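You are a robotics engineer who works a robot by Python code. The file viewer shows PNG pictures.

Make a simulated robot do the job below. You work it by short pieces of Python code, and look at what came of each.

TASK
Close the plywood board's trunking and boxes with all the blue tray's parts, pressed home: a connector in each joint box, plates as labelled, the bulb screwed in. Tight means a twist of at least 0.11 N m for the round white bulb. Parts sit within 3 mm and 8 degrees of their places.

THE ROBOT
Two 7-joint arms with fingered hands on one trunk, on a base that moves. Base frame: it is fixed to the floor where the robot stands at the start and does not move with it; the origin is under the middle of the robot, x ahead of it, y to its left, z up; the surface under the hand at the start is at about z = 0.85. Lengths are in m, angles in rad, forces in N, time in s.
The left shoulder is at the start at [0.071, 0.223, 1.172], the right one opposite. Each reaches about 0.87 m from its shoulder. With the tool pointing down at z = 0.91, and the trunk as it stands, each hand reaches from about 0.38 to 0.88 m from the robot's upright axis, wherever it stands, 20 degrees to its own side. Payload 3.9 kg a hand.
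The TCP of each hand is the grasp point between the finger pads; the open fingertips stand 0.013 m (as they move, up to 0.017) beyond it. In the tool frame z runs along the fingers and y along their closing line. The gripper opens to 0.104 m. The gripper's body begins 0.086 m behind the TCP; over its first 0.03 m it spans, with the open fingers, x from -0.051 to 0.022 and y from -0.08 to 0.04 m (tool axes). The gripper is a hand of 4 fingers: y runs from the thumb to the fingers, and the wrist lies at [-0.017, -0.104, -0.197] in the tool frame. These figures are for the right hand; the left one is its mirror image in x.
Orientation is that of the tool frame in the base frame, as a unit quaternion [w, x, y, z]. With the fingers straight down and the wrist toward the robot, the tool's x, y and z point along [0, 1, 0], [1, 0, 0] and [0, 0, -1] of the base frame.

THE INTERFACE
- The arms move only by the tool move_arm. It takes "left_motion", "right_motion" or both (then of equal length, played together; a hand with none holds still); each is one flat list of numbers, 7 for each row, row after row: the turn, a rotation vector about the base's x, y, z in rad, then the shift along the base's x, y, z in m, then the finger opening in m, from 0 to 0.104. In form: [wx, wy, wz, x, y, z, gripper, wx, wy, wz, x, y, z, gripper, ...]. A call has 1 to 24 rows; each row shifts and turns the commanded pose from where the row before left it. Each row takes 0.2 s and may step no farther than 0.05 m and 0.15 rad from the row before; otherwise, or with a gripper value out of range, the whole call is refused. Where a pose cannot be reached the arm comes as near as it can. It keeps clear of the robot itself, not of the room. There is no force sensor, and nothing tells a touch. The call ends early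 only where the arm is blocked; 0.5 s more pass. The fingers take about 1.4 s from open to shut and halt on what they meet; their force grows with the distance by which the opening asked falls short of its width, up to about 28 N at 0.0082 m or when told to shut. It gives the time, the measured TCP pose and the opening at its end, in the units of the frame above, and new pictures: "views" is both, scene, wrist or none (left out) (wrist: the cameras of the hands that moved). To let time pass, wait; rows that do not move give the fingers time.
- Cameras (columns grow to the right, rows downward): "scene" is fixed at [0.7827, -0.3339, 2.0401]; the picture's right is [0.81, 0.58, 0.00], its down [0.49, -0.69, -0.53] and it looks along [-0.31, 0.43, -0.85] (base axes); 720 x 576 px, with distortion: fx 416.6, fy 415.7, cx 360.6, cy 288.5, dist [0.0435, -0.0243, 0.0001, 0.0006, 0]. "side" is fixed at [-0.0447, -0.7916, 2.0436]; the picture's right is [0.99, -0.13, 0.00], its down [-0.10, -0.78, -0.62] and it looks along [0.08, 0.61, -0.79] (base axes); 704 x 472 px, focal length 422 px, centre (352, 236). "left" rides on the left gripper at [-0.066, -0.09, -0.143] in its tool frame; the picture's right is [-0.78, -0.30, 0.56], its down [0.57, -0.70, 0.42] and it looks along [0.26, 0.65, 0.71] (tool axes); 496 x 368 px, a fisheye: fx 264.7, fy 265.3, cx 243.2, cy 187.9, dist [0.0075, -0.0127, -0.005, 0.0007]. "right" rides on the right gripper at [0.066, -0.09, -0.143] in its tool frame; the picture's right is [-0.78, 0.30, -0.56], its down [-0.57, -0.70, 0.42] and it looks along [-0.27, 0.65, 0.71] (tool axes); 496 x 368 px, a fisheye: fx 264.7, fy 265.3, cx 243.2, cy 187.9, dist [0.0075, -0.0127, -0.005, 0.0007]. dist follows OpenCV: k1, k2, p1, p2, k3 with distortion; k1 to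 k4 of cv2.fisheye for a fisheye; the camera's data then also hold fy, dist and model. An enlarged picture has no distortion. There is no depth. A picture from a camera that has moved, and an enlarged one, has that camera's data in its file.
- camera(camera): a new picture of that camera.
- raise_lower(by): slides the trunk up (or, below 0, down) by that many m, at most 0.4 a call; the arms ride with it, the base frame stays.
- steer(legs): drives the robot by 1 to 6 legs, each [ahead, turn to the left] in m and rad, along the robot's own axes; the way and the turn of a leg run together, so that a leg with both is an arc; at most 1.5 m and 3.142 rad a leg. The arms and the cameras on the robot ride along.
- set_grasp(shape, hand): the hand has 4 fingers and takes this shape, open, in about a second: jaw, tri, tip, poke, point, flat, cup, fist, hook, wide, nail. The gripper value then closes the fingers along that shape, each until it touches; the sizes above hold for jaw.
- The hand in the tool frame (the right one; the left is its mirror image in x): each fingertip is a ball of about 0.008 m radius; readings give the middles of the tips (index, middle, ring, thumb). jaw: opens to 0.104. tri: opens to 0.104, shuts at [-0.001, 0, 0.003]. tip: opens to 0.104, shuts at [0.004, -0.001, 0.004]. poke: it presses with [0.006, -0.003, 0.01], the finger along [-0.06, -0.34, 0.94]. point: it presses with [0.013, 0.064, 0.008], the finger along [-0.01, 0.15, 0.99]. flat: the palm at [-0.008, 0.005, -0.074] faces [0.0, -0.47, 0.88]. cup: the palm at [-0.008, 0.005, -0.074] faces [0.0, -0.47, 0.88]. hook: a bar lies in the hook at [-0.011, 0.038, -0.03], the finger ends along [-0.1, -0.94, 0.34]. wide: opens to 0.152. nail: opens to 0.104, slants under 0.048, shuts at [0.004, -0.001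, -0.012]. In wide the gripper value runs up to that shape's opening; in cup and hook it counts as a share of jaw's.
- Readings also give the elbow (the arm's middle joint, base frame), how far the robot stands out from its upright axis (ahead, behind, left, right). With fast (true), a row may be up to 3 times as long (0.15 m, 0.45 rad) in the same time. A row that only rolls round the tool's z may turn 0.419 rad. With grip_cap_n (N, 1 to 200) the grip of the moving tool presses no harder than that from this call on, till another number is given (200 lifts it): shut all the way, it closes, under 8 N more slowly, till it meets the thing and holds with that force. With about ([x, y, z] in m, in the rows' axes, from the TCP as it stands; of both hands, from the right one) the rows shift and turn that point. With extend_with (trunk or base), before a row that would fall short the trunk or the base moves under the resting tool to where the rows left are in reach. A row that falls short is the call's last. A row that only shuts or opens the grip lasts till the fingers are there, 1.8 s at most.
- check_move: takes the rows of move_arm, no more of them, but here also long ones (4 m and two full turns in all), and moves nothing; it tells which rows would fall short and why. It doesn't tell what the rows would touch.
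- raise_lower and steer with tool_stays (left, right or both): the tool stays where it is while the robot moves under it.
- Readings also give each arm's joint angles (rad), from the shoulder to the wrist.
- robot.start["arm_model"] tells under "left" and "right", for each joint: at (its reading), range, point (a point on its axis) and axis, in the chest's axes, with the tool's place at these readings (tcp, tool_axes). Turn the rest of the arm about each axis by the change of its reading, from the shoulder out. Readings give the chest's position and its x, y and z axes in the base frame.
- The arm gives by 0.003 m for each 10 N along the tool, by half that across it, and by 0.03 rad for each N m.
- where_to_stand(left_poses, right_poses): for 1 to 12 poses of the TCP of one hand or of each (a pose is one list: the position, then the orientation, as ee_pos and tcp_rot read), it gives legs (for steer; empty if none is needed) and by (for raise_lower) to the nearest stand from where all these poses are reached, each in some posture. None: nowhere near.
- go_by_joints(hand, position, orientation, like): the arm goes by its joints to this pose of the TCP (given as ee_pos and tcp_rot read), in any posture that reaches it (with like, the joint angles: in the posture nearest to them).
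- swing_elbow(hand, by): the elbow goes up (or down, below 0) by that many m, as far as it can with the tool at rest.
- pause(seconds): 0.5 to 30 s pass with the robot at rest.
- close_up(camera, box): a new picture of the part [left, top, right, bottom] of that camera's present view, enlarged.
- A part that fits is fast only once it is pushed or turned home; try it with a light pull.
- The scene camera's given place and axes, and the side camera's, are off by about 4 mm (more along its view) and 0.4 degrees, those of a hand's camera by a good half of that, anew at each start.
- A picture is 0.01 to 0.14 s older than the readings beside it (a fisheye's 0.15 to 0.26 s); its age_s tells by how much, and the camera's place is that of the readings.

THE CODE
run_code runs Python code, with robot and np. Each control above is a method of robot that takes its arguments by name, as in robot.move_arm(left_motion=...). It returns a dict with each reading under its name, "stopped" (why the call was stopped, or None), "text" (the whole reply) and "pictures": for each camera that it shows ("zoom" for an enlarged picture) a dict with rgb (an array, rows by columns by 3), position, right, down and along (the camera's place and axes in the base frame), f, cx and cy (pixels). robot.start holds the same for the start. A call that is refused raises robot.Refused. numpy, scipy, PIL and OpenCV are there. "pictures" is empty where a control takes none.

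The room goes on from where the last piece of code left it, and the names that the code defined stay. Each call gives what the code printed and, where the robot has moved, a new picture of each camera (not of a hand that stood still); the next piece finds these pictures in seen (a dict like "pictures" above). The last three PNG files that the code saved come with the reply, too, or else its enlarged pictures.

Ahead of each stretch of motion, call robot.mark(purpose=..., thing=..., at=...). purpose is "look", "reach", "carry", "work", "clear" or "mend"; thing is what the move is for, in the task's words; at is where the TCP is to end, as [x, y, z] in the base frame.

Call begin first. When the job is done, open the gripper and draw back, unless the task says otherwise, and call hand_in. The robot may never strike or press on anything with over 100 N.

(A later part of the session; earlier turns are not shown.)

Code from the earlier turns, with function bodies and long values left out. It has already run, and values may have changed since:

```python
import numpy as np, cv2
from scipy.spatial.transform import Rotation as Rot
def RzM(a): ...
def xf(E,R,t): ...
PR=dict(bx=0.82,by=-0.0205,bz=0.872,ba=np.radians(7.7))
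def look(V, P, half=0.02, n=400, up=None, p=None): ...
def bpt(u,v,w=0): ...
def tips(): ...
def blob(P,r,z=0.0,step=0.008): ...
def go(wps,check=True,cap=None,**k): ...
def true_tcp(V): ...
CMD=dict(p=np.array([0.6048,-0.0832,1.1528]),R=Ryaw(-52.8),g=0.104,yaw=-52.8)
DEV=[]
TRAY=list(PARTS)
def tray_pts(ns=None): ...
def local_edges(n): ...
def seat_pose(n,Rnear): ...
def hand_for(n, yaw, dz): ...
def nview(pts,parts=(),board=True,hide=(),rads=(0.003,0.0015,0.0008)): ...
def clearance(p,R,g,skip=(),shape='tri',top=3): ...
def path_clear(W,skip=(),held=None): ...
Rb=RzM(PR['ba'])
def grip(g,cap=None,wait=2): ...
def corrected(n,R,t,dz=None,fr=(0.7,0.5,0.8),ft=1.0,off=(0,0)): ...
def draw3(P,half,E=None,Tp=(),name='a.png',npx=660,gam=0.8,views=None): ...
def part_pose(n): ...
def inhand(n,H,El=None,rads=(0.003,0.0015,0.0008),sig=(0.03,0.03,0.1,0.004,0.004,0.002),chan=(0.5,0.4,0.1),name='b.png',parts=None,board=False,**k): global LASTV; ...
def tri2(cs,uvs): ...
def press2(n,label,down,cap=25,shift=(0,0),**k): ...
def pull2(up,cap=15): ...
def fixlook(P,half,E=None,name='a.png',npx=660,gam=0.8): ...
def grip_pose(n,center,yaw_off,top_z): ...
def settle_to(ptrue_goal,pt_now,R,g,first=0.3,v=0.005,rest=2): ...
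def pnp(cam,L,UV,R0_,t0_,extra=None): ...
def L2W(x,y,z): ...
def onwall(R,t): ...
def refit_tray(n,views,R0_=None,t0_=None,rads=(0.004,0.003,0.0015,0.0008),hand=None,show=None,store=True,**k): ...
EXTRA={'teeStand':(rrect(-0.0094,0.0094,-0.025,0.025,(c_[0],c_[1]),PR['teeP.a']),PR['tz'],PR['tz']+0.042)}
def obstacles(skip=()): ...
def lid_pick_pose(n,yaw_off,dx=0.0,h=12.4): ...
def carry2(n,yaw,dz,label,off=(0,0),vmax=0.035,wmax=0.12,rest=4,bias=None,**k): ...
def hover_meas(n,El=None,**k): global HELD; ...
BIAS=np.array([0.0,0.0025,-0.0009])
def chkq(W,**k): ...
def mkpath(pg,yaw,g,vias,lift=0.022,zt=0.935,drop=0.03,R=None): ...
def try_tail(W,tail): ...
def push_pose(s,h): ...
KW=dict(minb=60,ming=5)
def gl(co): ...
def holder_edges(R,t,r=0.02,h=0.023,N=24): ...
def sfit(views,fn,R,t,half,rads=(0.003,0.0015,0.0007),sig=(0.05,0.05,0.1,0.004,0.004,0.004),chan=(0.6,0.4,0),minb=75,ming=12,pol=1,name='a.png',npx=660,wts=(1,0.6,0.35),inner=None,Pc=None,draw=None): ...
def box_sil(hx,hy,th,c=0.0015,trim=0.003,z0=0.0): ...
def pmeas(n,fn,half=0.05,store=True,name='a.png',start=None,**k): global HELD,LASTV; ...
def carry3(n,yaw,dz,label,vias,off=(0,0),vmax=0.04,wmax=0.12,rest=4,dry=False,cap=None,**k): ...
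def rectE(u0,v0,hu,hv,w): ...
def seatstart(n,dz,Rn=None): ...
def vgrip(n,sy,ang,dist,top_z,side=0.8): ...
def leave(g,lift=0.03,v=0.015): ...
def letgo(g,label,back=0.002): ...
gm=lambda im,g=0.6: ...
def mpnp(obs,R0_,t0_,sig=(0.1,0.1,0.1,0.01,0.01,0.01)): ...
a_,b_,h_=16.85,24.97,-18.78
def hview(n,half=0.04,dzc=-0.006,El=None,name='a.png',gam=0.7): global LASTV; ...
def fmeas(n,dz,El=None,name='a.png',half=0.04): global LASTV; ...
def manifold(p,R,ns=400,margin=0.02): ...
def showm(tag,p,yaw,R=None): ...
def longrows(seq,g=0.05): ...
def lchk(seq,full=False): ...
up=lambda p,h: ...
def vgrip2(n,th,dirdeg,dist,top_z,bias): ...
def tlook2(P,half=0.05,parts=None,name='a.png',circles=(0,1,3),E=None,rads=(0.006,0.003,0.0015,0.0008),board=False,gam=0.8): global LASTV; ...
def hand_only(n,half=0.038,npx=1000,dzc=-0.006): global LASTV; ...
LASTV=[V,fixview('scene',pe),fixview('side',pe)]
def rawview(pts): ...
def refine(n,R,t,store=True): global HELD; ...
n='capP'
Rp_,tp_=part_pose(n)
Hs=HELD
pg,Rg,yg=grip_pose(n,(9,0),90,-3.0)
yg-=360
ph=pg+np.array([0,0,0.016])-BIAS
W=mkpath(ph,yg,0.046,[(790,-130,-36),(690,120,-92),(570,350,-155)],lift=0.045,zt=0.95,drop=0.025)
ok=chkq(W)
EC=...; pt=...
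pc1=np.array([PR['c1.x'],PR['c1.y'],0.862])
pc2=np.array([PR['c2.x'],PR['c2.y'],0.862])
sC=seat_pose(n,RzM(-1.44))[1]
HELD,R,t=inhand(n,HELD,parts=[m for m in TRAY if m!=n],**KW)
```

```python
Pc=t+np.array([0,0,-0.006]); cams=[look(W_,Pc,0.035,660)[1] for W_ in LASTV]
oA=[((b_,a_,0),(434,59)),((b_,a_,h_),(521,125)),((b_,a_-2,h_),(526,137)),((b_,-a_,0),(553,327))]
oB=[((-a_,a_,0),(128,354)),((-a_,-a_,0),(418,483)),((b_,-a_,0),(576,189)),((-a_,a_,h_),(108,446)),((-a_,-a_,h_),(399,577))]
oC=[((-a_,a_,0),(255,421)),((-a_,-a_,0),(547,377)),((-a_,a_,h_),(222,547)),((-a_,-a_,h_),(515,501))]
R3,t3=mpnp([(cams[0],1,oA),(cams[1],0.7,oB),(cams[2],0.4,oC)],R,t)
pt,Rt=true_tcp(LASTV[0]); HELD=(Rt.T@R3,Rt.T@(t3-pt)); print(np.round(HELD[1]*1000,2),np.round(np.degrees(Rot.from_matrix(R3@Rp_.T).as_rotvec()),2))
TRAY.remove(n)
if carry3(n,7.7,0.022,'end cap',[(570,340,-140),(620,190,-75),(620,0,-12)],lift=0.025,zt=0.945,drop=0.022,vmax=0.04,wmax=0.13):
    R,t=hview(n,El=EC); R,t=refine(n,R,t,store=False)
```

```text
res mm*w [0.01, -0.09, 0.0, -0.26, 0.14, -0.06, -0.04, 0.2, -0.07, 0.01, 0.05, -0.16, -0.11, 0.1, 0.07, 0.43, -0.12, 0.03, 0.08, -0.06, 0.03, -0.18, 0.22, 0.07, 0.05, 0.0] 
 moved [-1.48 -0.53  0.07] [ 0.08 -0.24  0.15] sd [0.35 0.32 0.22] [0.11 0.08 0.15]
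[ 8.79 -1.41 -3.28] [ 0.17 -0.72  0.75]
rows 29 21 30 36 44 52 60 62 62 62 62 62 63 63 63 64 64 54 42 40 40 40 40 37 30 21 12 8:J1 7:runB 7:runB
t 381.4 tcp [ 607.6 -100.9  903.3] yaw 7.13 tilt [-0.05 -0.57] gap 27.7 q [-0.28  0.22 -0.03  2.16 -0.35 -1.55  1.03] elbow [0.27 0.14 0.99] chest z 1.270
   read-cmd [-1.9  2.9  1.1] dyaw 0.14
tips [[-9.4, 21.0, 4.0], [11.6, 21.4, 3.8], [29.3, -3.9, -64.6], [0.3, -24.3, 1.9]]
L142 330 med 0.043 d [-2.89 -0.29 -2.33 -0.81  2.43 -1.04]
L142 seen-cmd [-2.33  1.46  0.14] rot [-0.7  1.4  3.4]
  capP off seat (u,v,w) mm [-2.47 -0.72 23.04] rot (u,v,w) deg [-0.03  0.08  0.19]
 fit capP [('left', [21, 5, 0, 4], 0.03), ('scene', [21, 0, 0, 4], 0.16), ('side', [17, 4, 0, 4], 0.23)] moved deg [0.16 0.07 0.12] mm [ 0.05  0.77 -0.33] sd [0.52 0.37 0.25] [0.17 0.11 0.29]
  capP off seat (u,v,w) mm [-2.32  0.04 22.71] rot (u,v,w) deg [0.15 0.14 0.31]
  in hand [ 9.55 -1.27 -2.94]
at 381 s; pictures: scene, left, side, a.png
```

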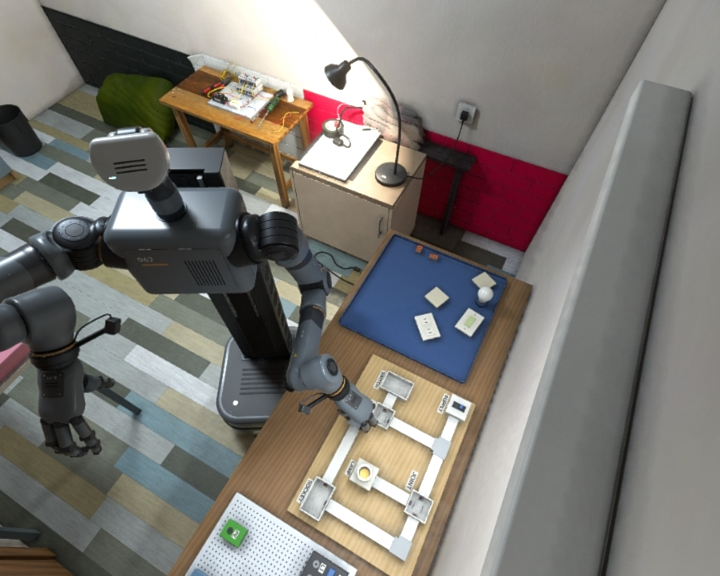

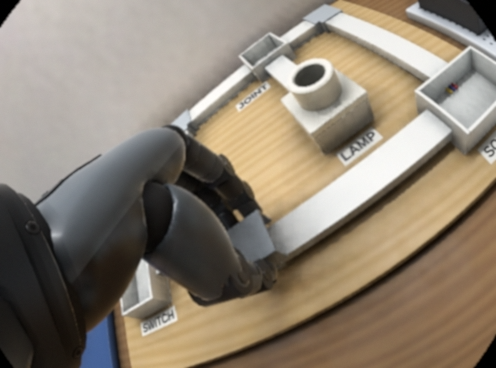

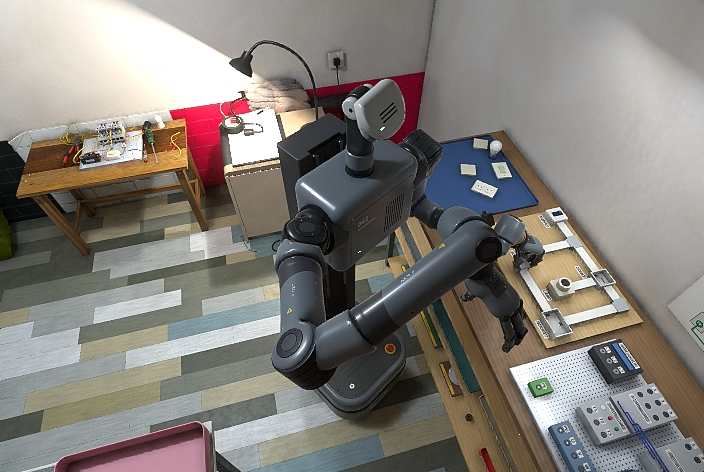

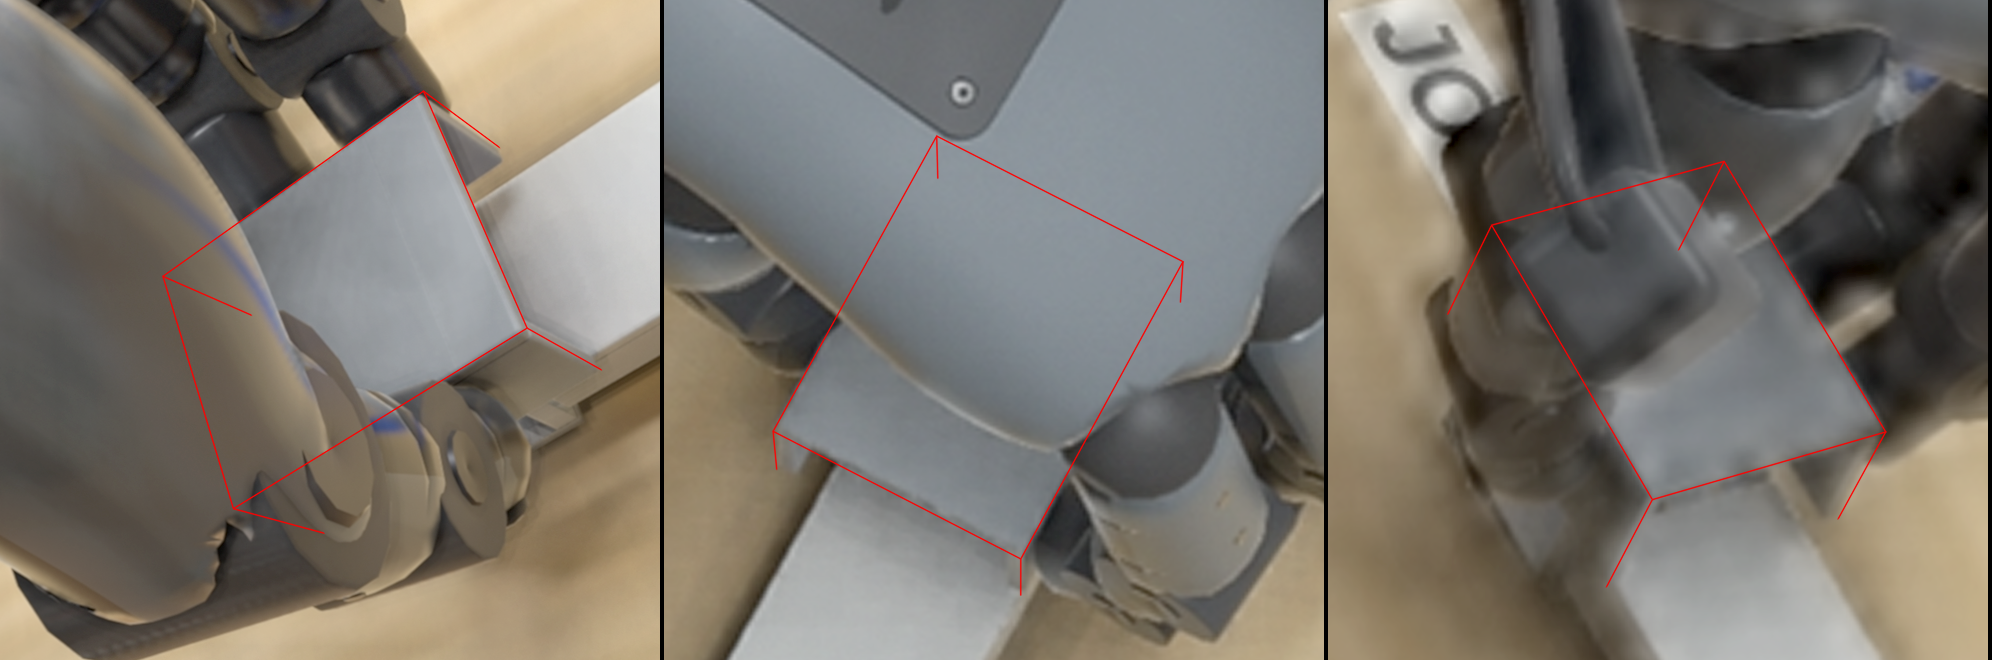

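```python
pt,Rt=true_tcp(LASTV[0]); HELD=(HELD[0],(HELD[1]+Rt.T@(t-pt))/2); R,t=Rt@HELD[0],pt+Rt@HELD[1]
p1,R1=corrected(n,R,t,0.018,fr=(0,0,0),ft=0.9,off=(0,0.0007))
go([(p1,R1,0.0,0.004,CMD['yaw'])],rest=4,blend=False)
R,t=hview(n,El=EC); R2,t2=refine(n,R,t,store=False)
```

```text
t 382.7 tcp [ 608.7 -100.4  896.6] yaw 7.13 tilt [-0.05 -0.57] gap 27.7 q [-0.28  0.22 -0.02  2.15 -0.35 -1.54  1.04] elbow [0.27 0.14 0.99] chest z 1.270
   read-cmd [-2.8  2.1 -0.7] dyaw 0.14
L143 348 med 0.053 d [-3.1  -0.78 -2.03 -0.58  2.66 -1.01]
L143 seen-cmd [-2.52  1.4  -0.11] rot [-0.1  1.4  3.5]
  capP off seat (u,v,w) mm [-0.45  0.63 17.75] rot (u,v,w) deg [0.01 0.08 0.2 ]
 fit capP [('left', [21, 7, 0, 4], 0.01), ('scene', [21, 0, 0, 4], 0.13), ('side', [15, 7, 0, 4], 0.14)] moved deg [0.09 0.07 0.07] mm [-0.02  0.34 -0.08] sd [0.51 0.36 0.24] [0.16 0.11 0.28]
  capP off seat (u,v,w) mm [-0.42  0.97 17.67] rot (u,v,w) deg [0.11 0.14 0.27]
  in hand [ 9.51 -1.32 -3.03]
at 383 s; pictures: scene, left, side, a.png
```

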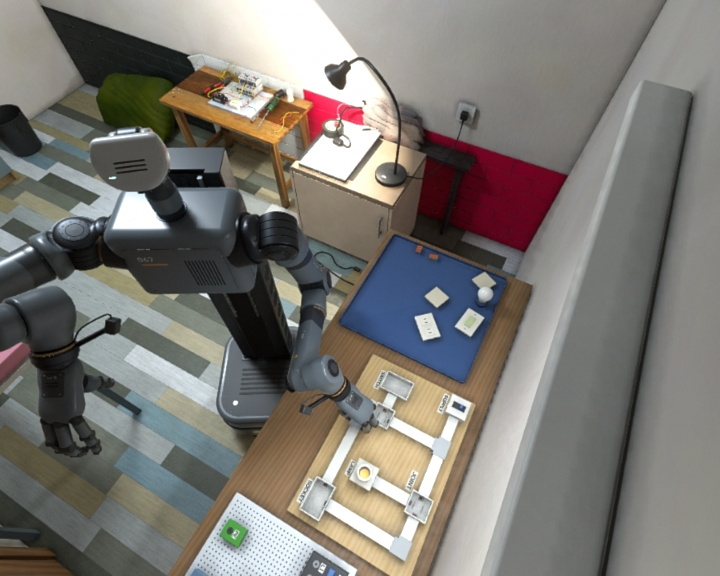

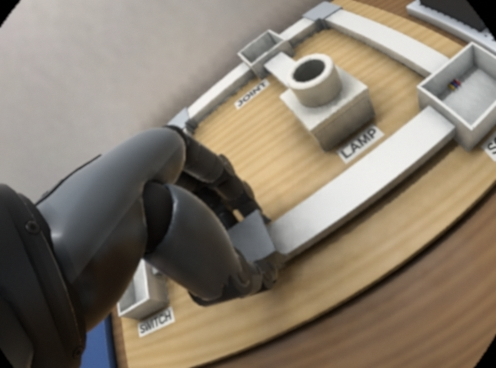

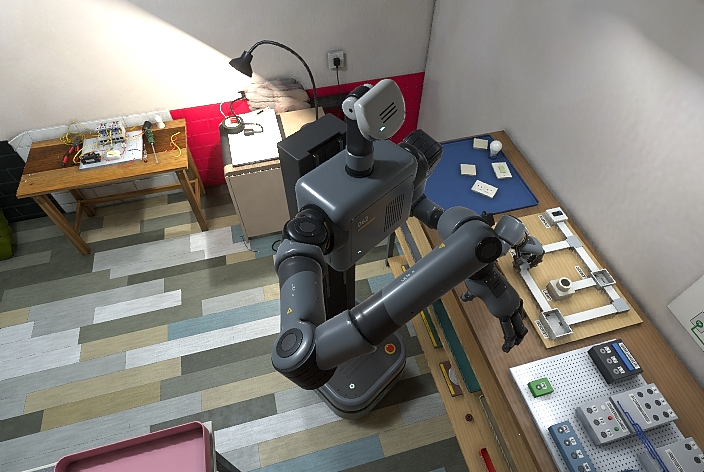

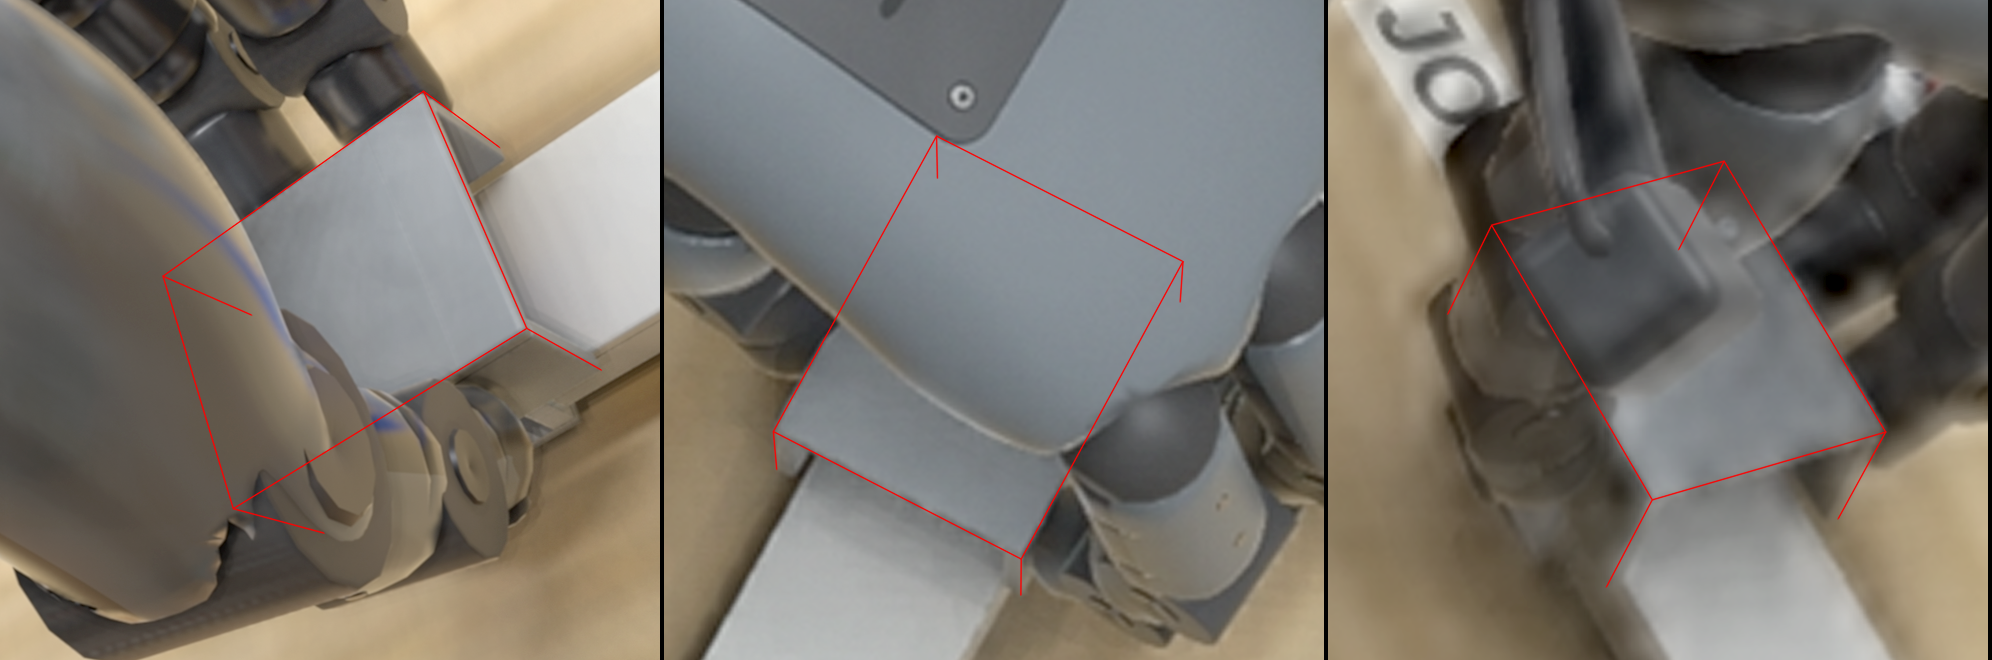

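```python
go([(CMD['p']+Rb@np.array([0.0002,0.0,-0.004]),CMD['R'],0.0,0.002,CMD['yaw'])],rest=3,blend=False)
R,t=hview(n,El=EC); R2,t2=refine(n,R,t,store=False)
```

```text
t 384.0 tcp [ 609.1 -101.   892.8] yaw 7.13 tilt [-0.05 -0.57] gap 27.7 q [-0.28  0.22 -0.02  2.14 -0.35 -1.52  1.04] elbow [0.27 0.14 0.99] chest z 1.270
   read-cmd [-2.6  1.5 -0.5] dyaw 0.14
L144 342 med 0.047 d [-2.93 -0.3  -2.2  -0.4   2.2  -0.35]
L144 seen-cmd [-1.81  1.26 -0.48] rot [-0.6  1.5  3.3]
  capP off seat (u,v,w) mm [ 0.45  0.39 13.38] rot (u,v,w) deg [-0.02  0.09  0.19]
 fit capP [('left', [21, 6, 0, 4], 0.02), ('scene', [21, 0, 0, 4], 0.14), ('side', [14, 6, 0, 4], 0.14)] moved deg [0.15 0.04 0.11] mm [-0.02  0.41 -0.19] sd [0.52 0.36 0.25] [0.17 0.11 0.29]
  capP off seat (u,v,w) mm [ 0.49  0.79 13.18] rot (u,v,w) deg [0.13 0.11 0.3 ]
  in hand [ 9.58 -1.31 -2.92]
at 384 s; pictures: scene, left, side, a.png
```

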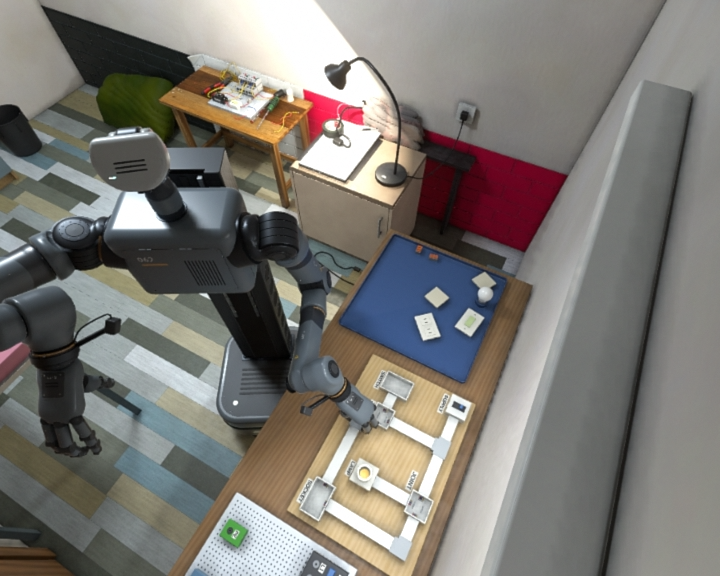

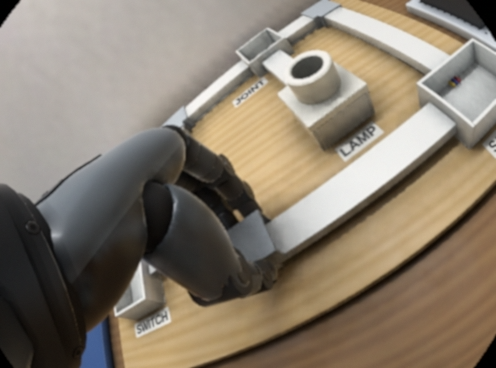

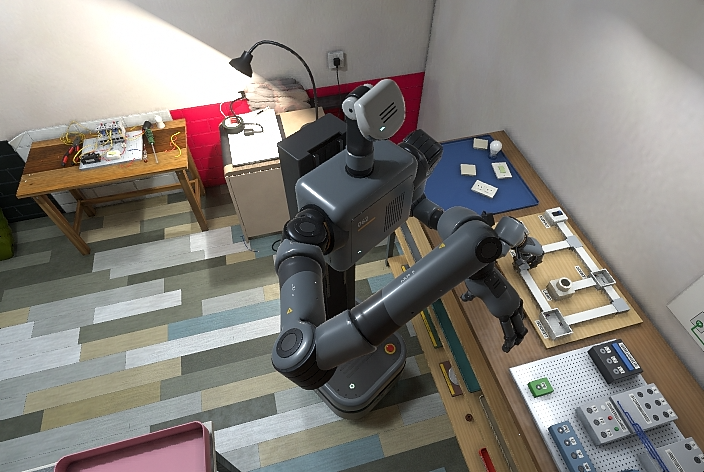

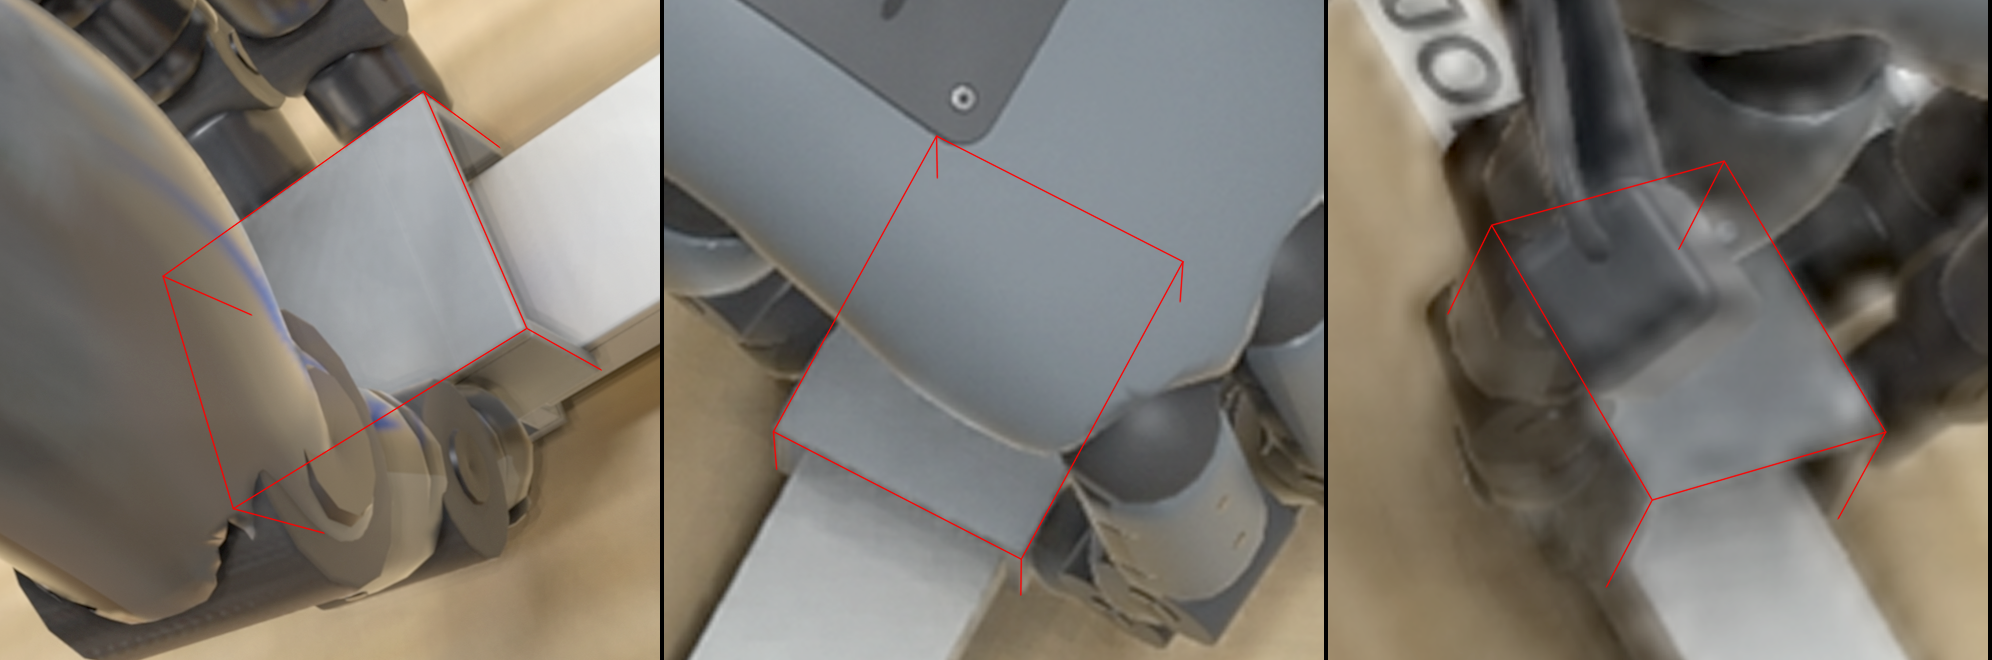

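```python
_nview=nview
def nview(pts,parts=(),board=True,hide=(),rads=None):
    if rads is None:
        big=abs(DEV[-1][2])>0.0035
        rads=(0.007,0.004,0.0025,0.0015,0.0008) if big else (0.003,0.0015,0.0008)
    return _nview(pts,parts=parts,board=board,hide=hide,rads=rads)
go([(CMD['p']+Rb@np.array([-0.0004,-0.0006,-0.009]),CMD['R'],0.0,0.003,CMD['yaw'])],rest=0,blend=False)
if DEV[-1][2]<0.0012:
    press2(n,'end cap',0.0043+0.0078,cap=20); tips()
    R,t=fmeas(n,0.0005,EC)
else:
    R,t=hview(n,El=EC)
```

```text
t 385.1 tcp [ 609.8 -101.5  884.4] yaw 7.13 tilt [-0.05 -0.57] gap 27.7 q [-0.29  0.22 -0.03  2.12 -0.36 -1.5   1.05] elbow [0.27 0.14 0.99] chest z 1.270
   read-cmd [-1.5  1.7  0.1] dyaw 0.14
t 387.0 tcp [ 608.9 -100.7  878.4] yaw 7.06 tilt [-0.35 -0.91] gap 26.5 q [-0.3   0.23 -0.04  2.1  -0.36 -1.48  1.08] elbow [0.27 0.15 0.99] chest z 1.271
   give 6.2
tips [[-8.7, 19.2, 5.1], [11.2, 20.7, 4.3], [29.3, -3.9, -64.6], [0.4, -24.2, 2.6]]
L145 307 med 0.048 d [ 2.94 -0.51 -6.86 -4.04 -0.87 -5.53]
L145 seen-cmd [-1.96  0.95  6.55] rot [-4.4 -5.   3.4]
 fit capP [('left', [21, 7, 0, 4], 0.07), ('scene', [21, 0, 0, 4], 0.24), ('side', [21, 7, 0, 4], 0.1)] moved deg [ 0.5   0.44 -0.52] mm [-0.09  0.1  -0.02] sd [1.2  0.66 0.3 ] [0.18 0.12 0.45]
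  capP off seat (u,v,w) mm [-0.08  0.11  0.48] rot (u,v,w) deg [ 0.55  0.37 -0.52]
  in hand [ 9.76 -1.24 -4.33] was [ 9.17 -1.34 -3.11]
at 387 s; pictures: scene, left, side, a.png
```

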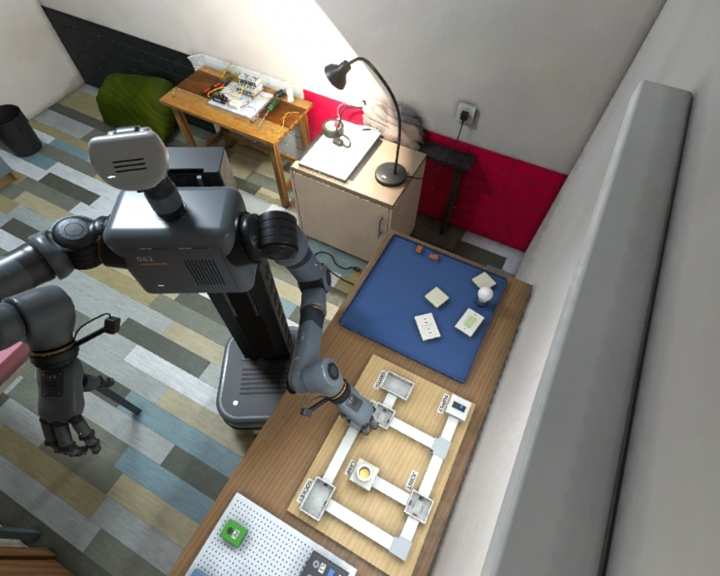

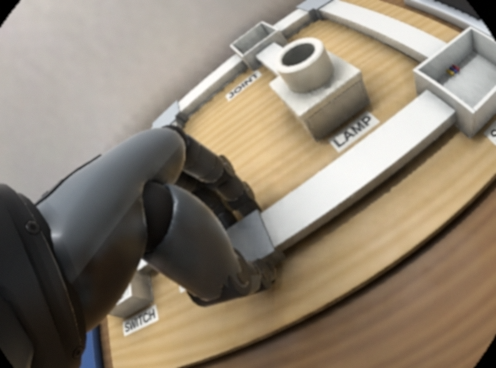

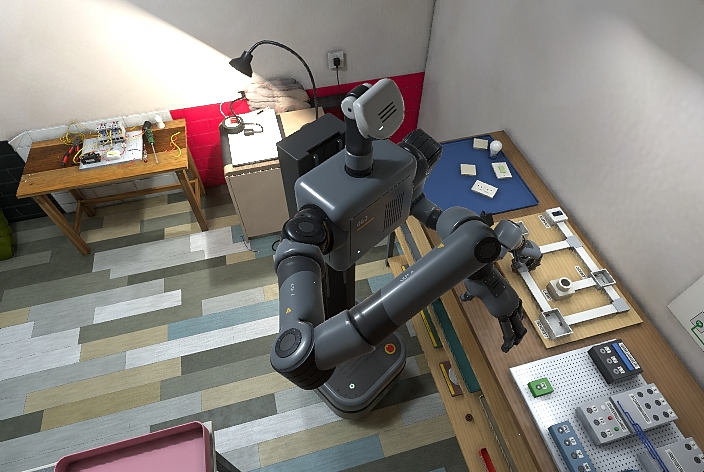

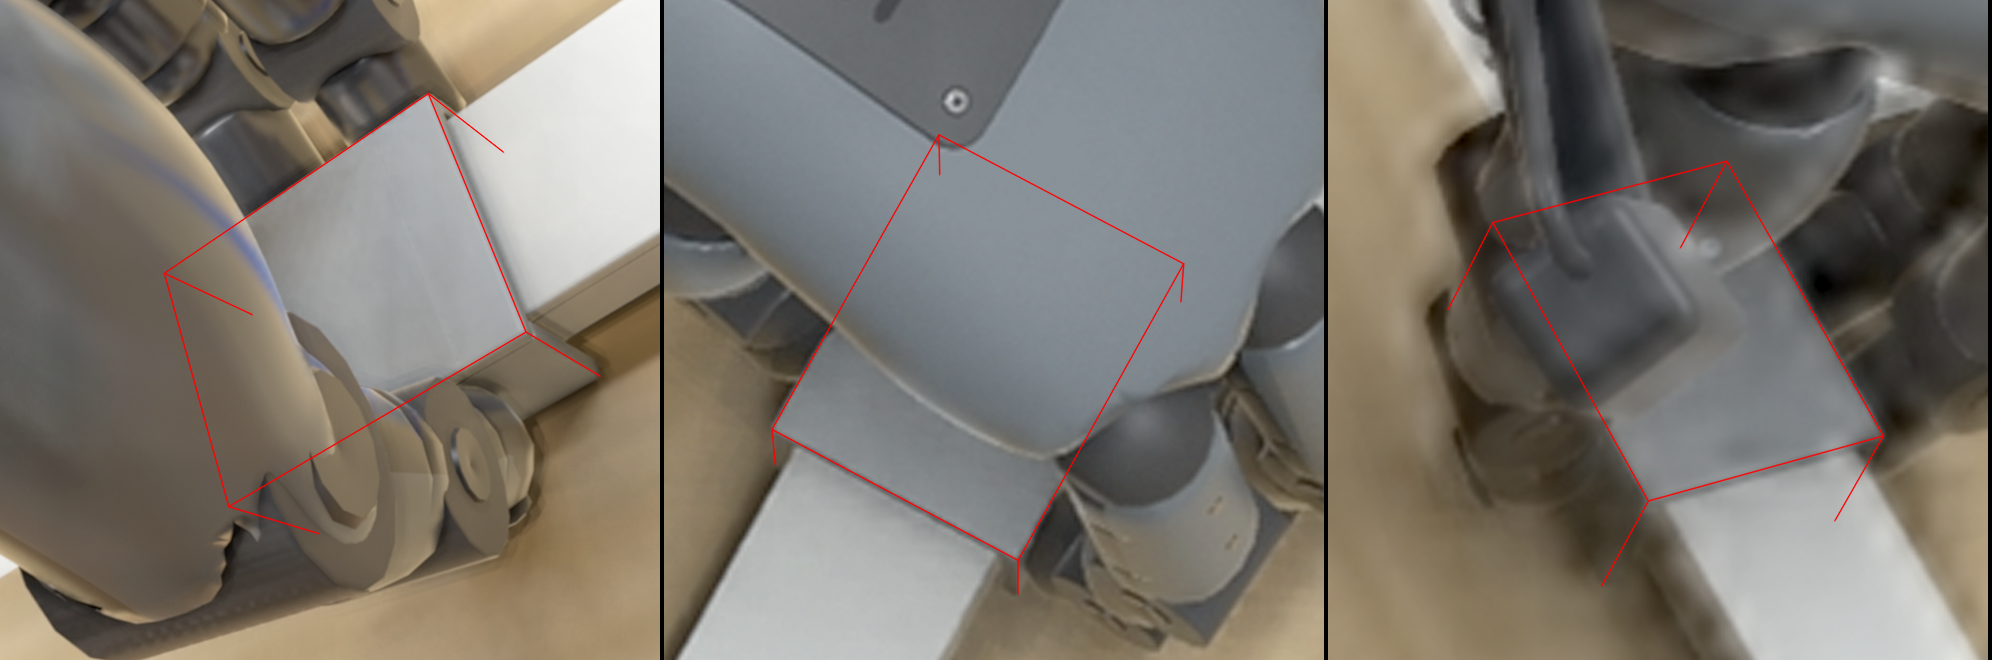

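```python
pull2(0.0068+0.0036,cap=14); tips()
R,t=fmeas(n,0.001,EC)
```

```text
t 388.3 tcp [ 610.4 -100.3  882.8] yaw 7.06 tilt [ 0.04 -0.65] gap 25.3 q [-0.29  0.23 -0.03  2.11 -0.35 -1.49  1.06] elbow [0.27 0.15 1.  ] chest z 1.271
   give 0.2
tips [[-8.5, 20.9, 4.6], [11.2, 20.7, 4.3], [29.3, -3.9, -64.6], [-0.3, -24.0, 2.2]]
L146 323 med 0.043 d [-2.85 -0.09 -1.69 -1.17  1.81 -0.2 ]
L146 seen-cmd [-1.26  1.74  0.01] rot [-0.4  1.7  2.8]
 fit capP [('left', [21, 5, 0, 4], 0.02), ('scene', [21, 0, 0, 4], 0.11), ('side', [21, 5, 0, 4], 0.07)] moved deg [0.52 0.28 0.57] mm [0.43 0.31 1.78] sd [1.28 0.71 0.28] [0.18 0.12 0.48]
  capP off seat (u,v,w) mm [0.46 0.25 2.78] rot (u,v,w) deg [0.55 0.21 0.57]
  in hand [ 9.22 -1.54 -2.72] was [ 9.17 -1.34 -3.11]
at 388 s; pictures: scene, left, side, a.png
```

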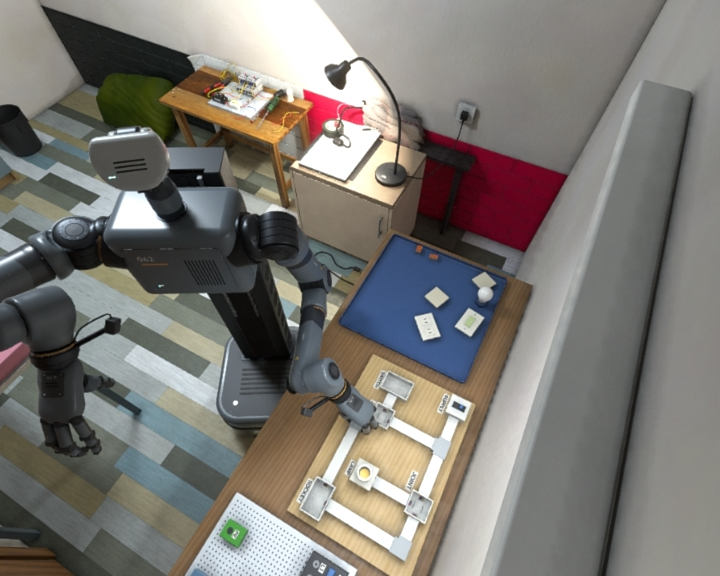

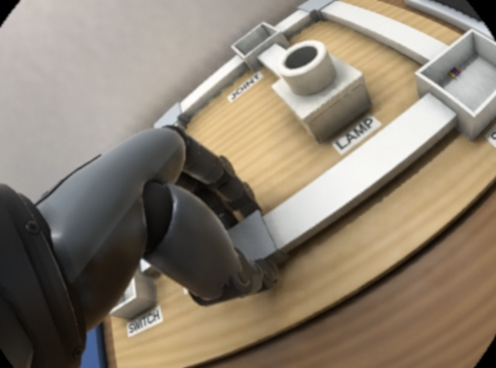

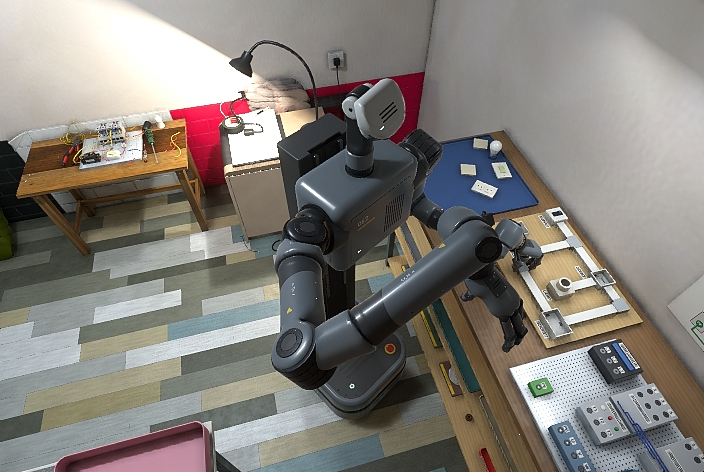

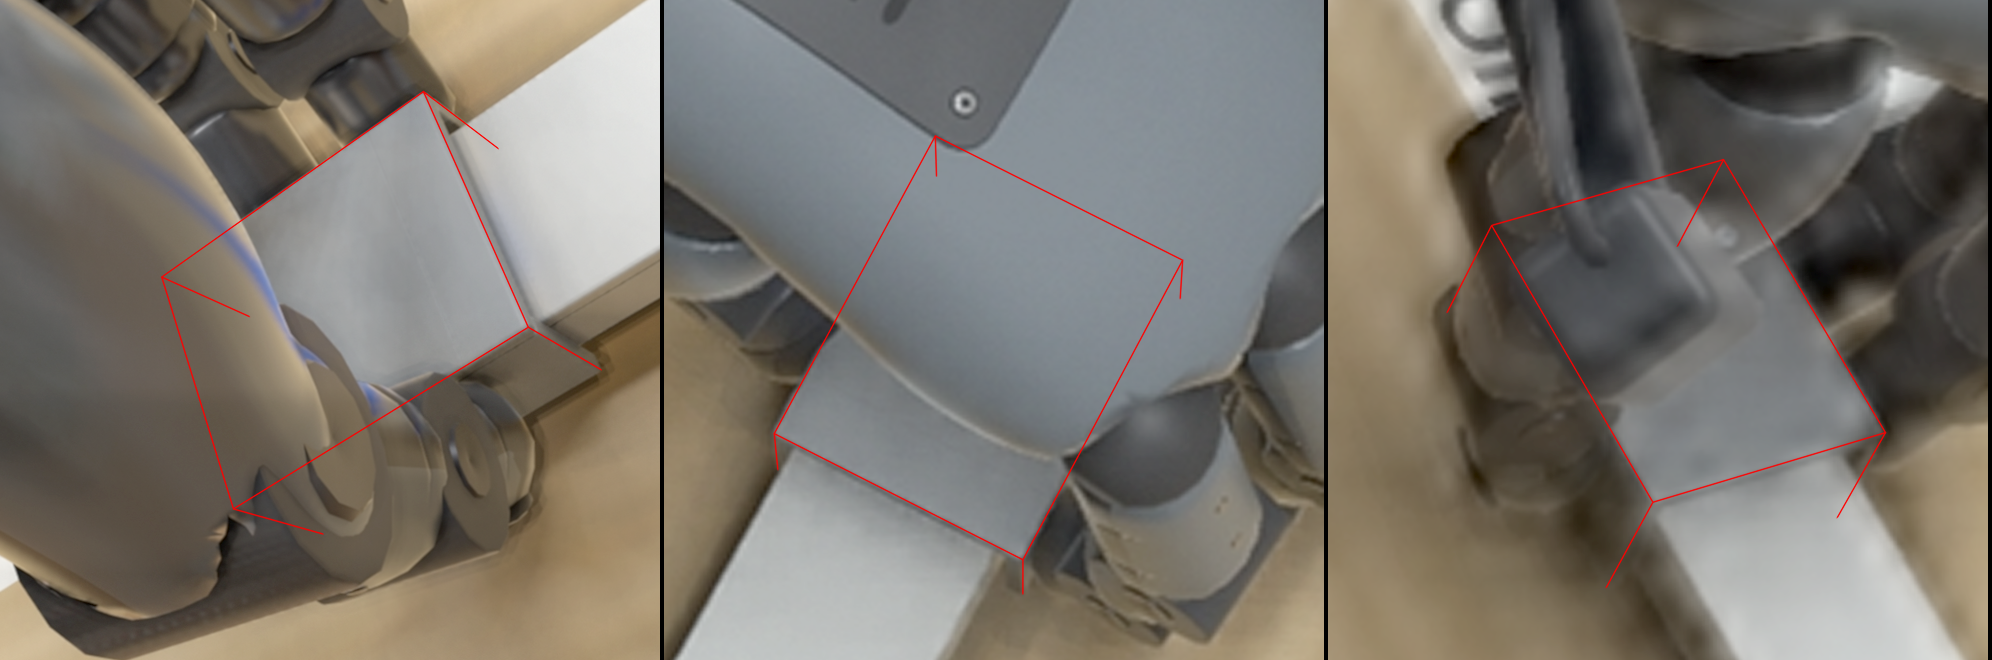

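```python
press2(n,'end cap',0.0028+0.011,cap=26,shift=(-0.0003,-0.0002)); tips()
R,t=fmeas(n,0.0005,EC)
```

```text
t 390.0 tcp [ 609.3 -100.5  879.6] yaw 7.22 tilt [-0.34 -1.08] gap 23.7 q [-0.3   0.22 -0.04  2.09 -0.36 -1.47  1.08] elbow [0.27 0.14 0.99] chest z 1.272
   give 10.8
tips [[-8.9, 19.5, 4.0], [11.2, 20.7, 4.3], [29.3, -3.9, -64.6], [-0.3, -24.0, 2.2]]
L147 307 med 0.052 d [ 4.57 -2.77 -9.93 -6.45 -2.48 -7.43]
L147 seen-cmd [-1.44  1.47  9.93] rot [-4.9 -8.4  5.7]
 fit capP [('left', [21, 6, 0, 4], 0.07), ('scene', [21, 0, 0, 4], 0.25), ('side', [21, 6, 0, 4], 0.12)] moved deg [0.11 0.36 0.88] mm [-0.08  0.06 -0.1 ] sd [1.23 0.71 0.3 ] [0.18 0.12 0.45]
  capP off seat (u,v,w) mm [-0.07  0.07  0.4 ] rot (u,v,w) deg [0.16 0.34 0.88]
  in hand [ 9.47 -1.49 -4.28] was [ 9.17 -1.34 -3.11]
at 390 s; pictures: scene, left, side, a.png
```

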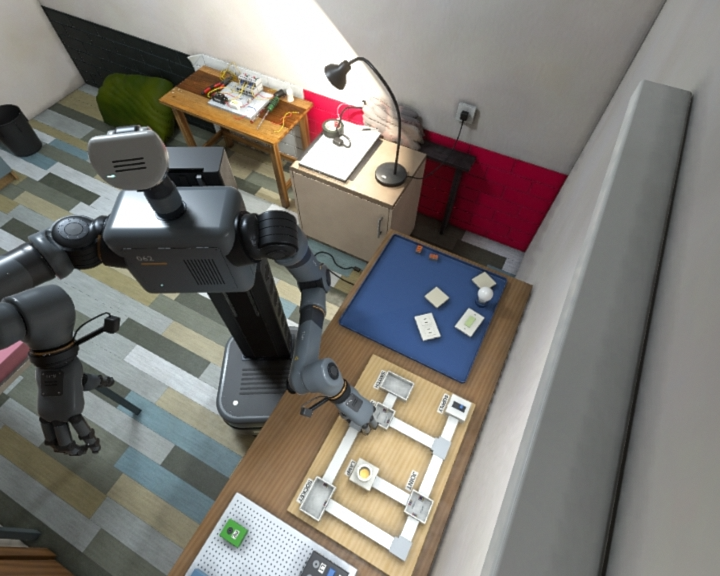

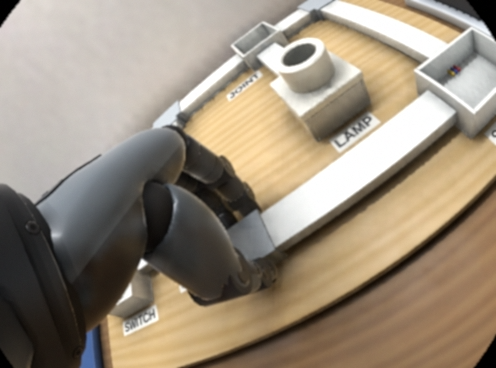

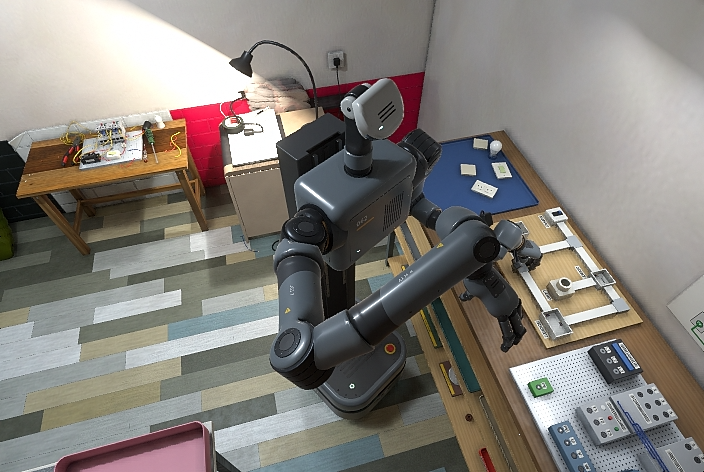

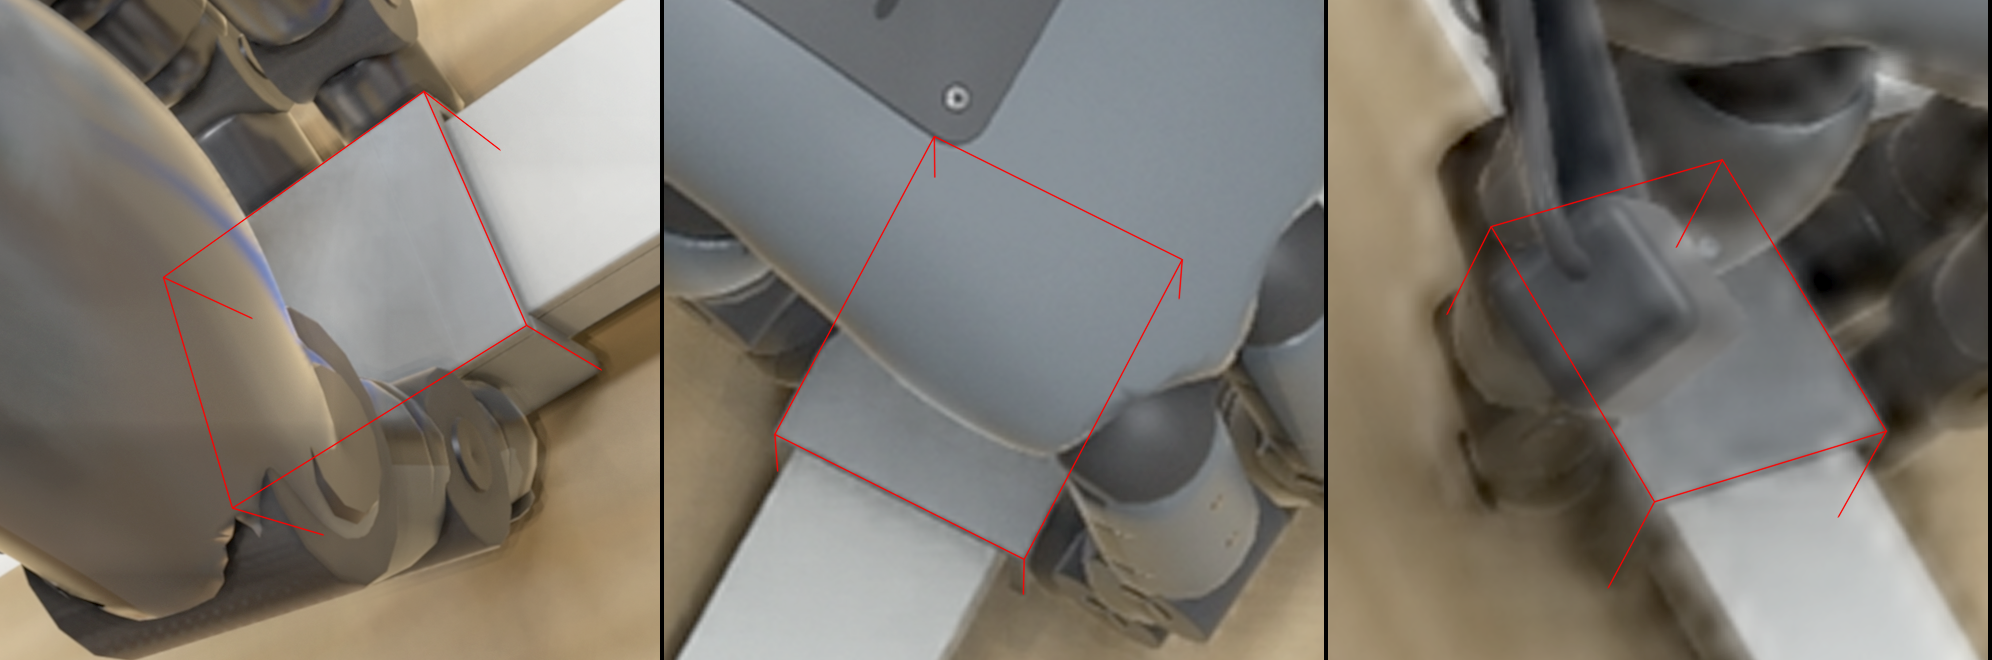

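```python
pull2(0.0114+0.0018,cap=14); tips()
R,t=fmeas(n,0.001,EC)
```

```text
t 391.3 tcp [ 609.5 -102.1  880.8] yaw 7.13 tilt [-0.05 -0.57] gap 24.6 q [-0.3   0.22 -0.03  2.11 -0.36 -1.49  1.06] elbow [0.27 0.14 0.99] chest z 1.270
   give -1.2
tips [[-8.3, 21.5, 4.4], [11.2, 20.7, 4.3], [29.3, -3.9, -64.6], [-0.3, -24.0, 2.2]]
L148 318 med 0.042 d [-4.02 -0.28 -1.51 -0.12  2.58  0.85]
L148 seen-cmd [-1.41  1.63 -1.65] rot [0.1 2.6 3.4]
 fit capP [('left', [21, 5, 0, 4], 0.06), ('scene', [21, 0, 0, 4], 0.22), ('side', [21, 5, 0, 4], 0.08)] moved deg [0.32 0.34 0.87] mm [-0.09  0.1  -0.47] sd [1.28 0.72 0.29] [0.18 0.12 0.47]
  capP off seat (u,v,w) mm [-0.07  0.11  0.53] rot (u,v,w) deg [0.36 0.3  0.87]
  in hand [ 9.38 -1.61 -2.71] was [ 9.17 -1.34 -3.11]
at 391 s; pictures: scene, right, side, a.png
```

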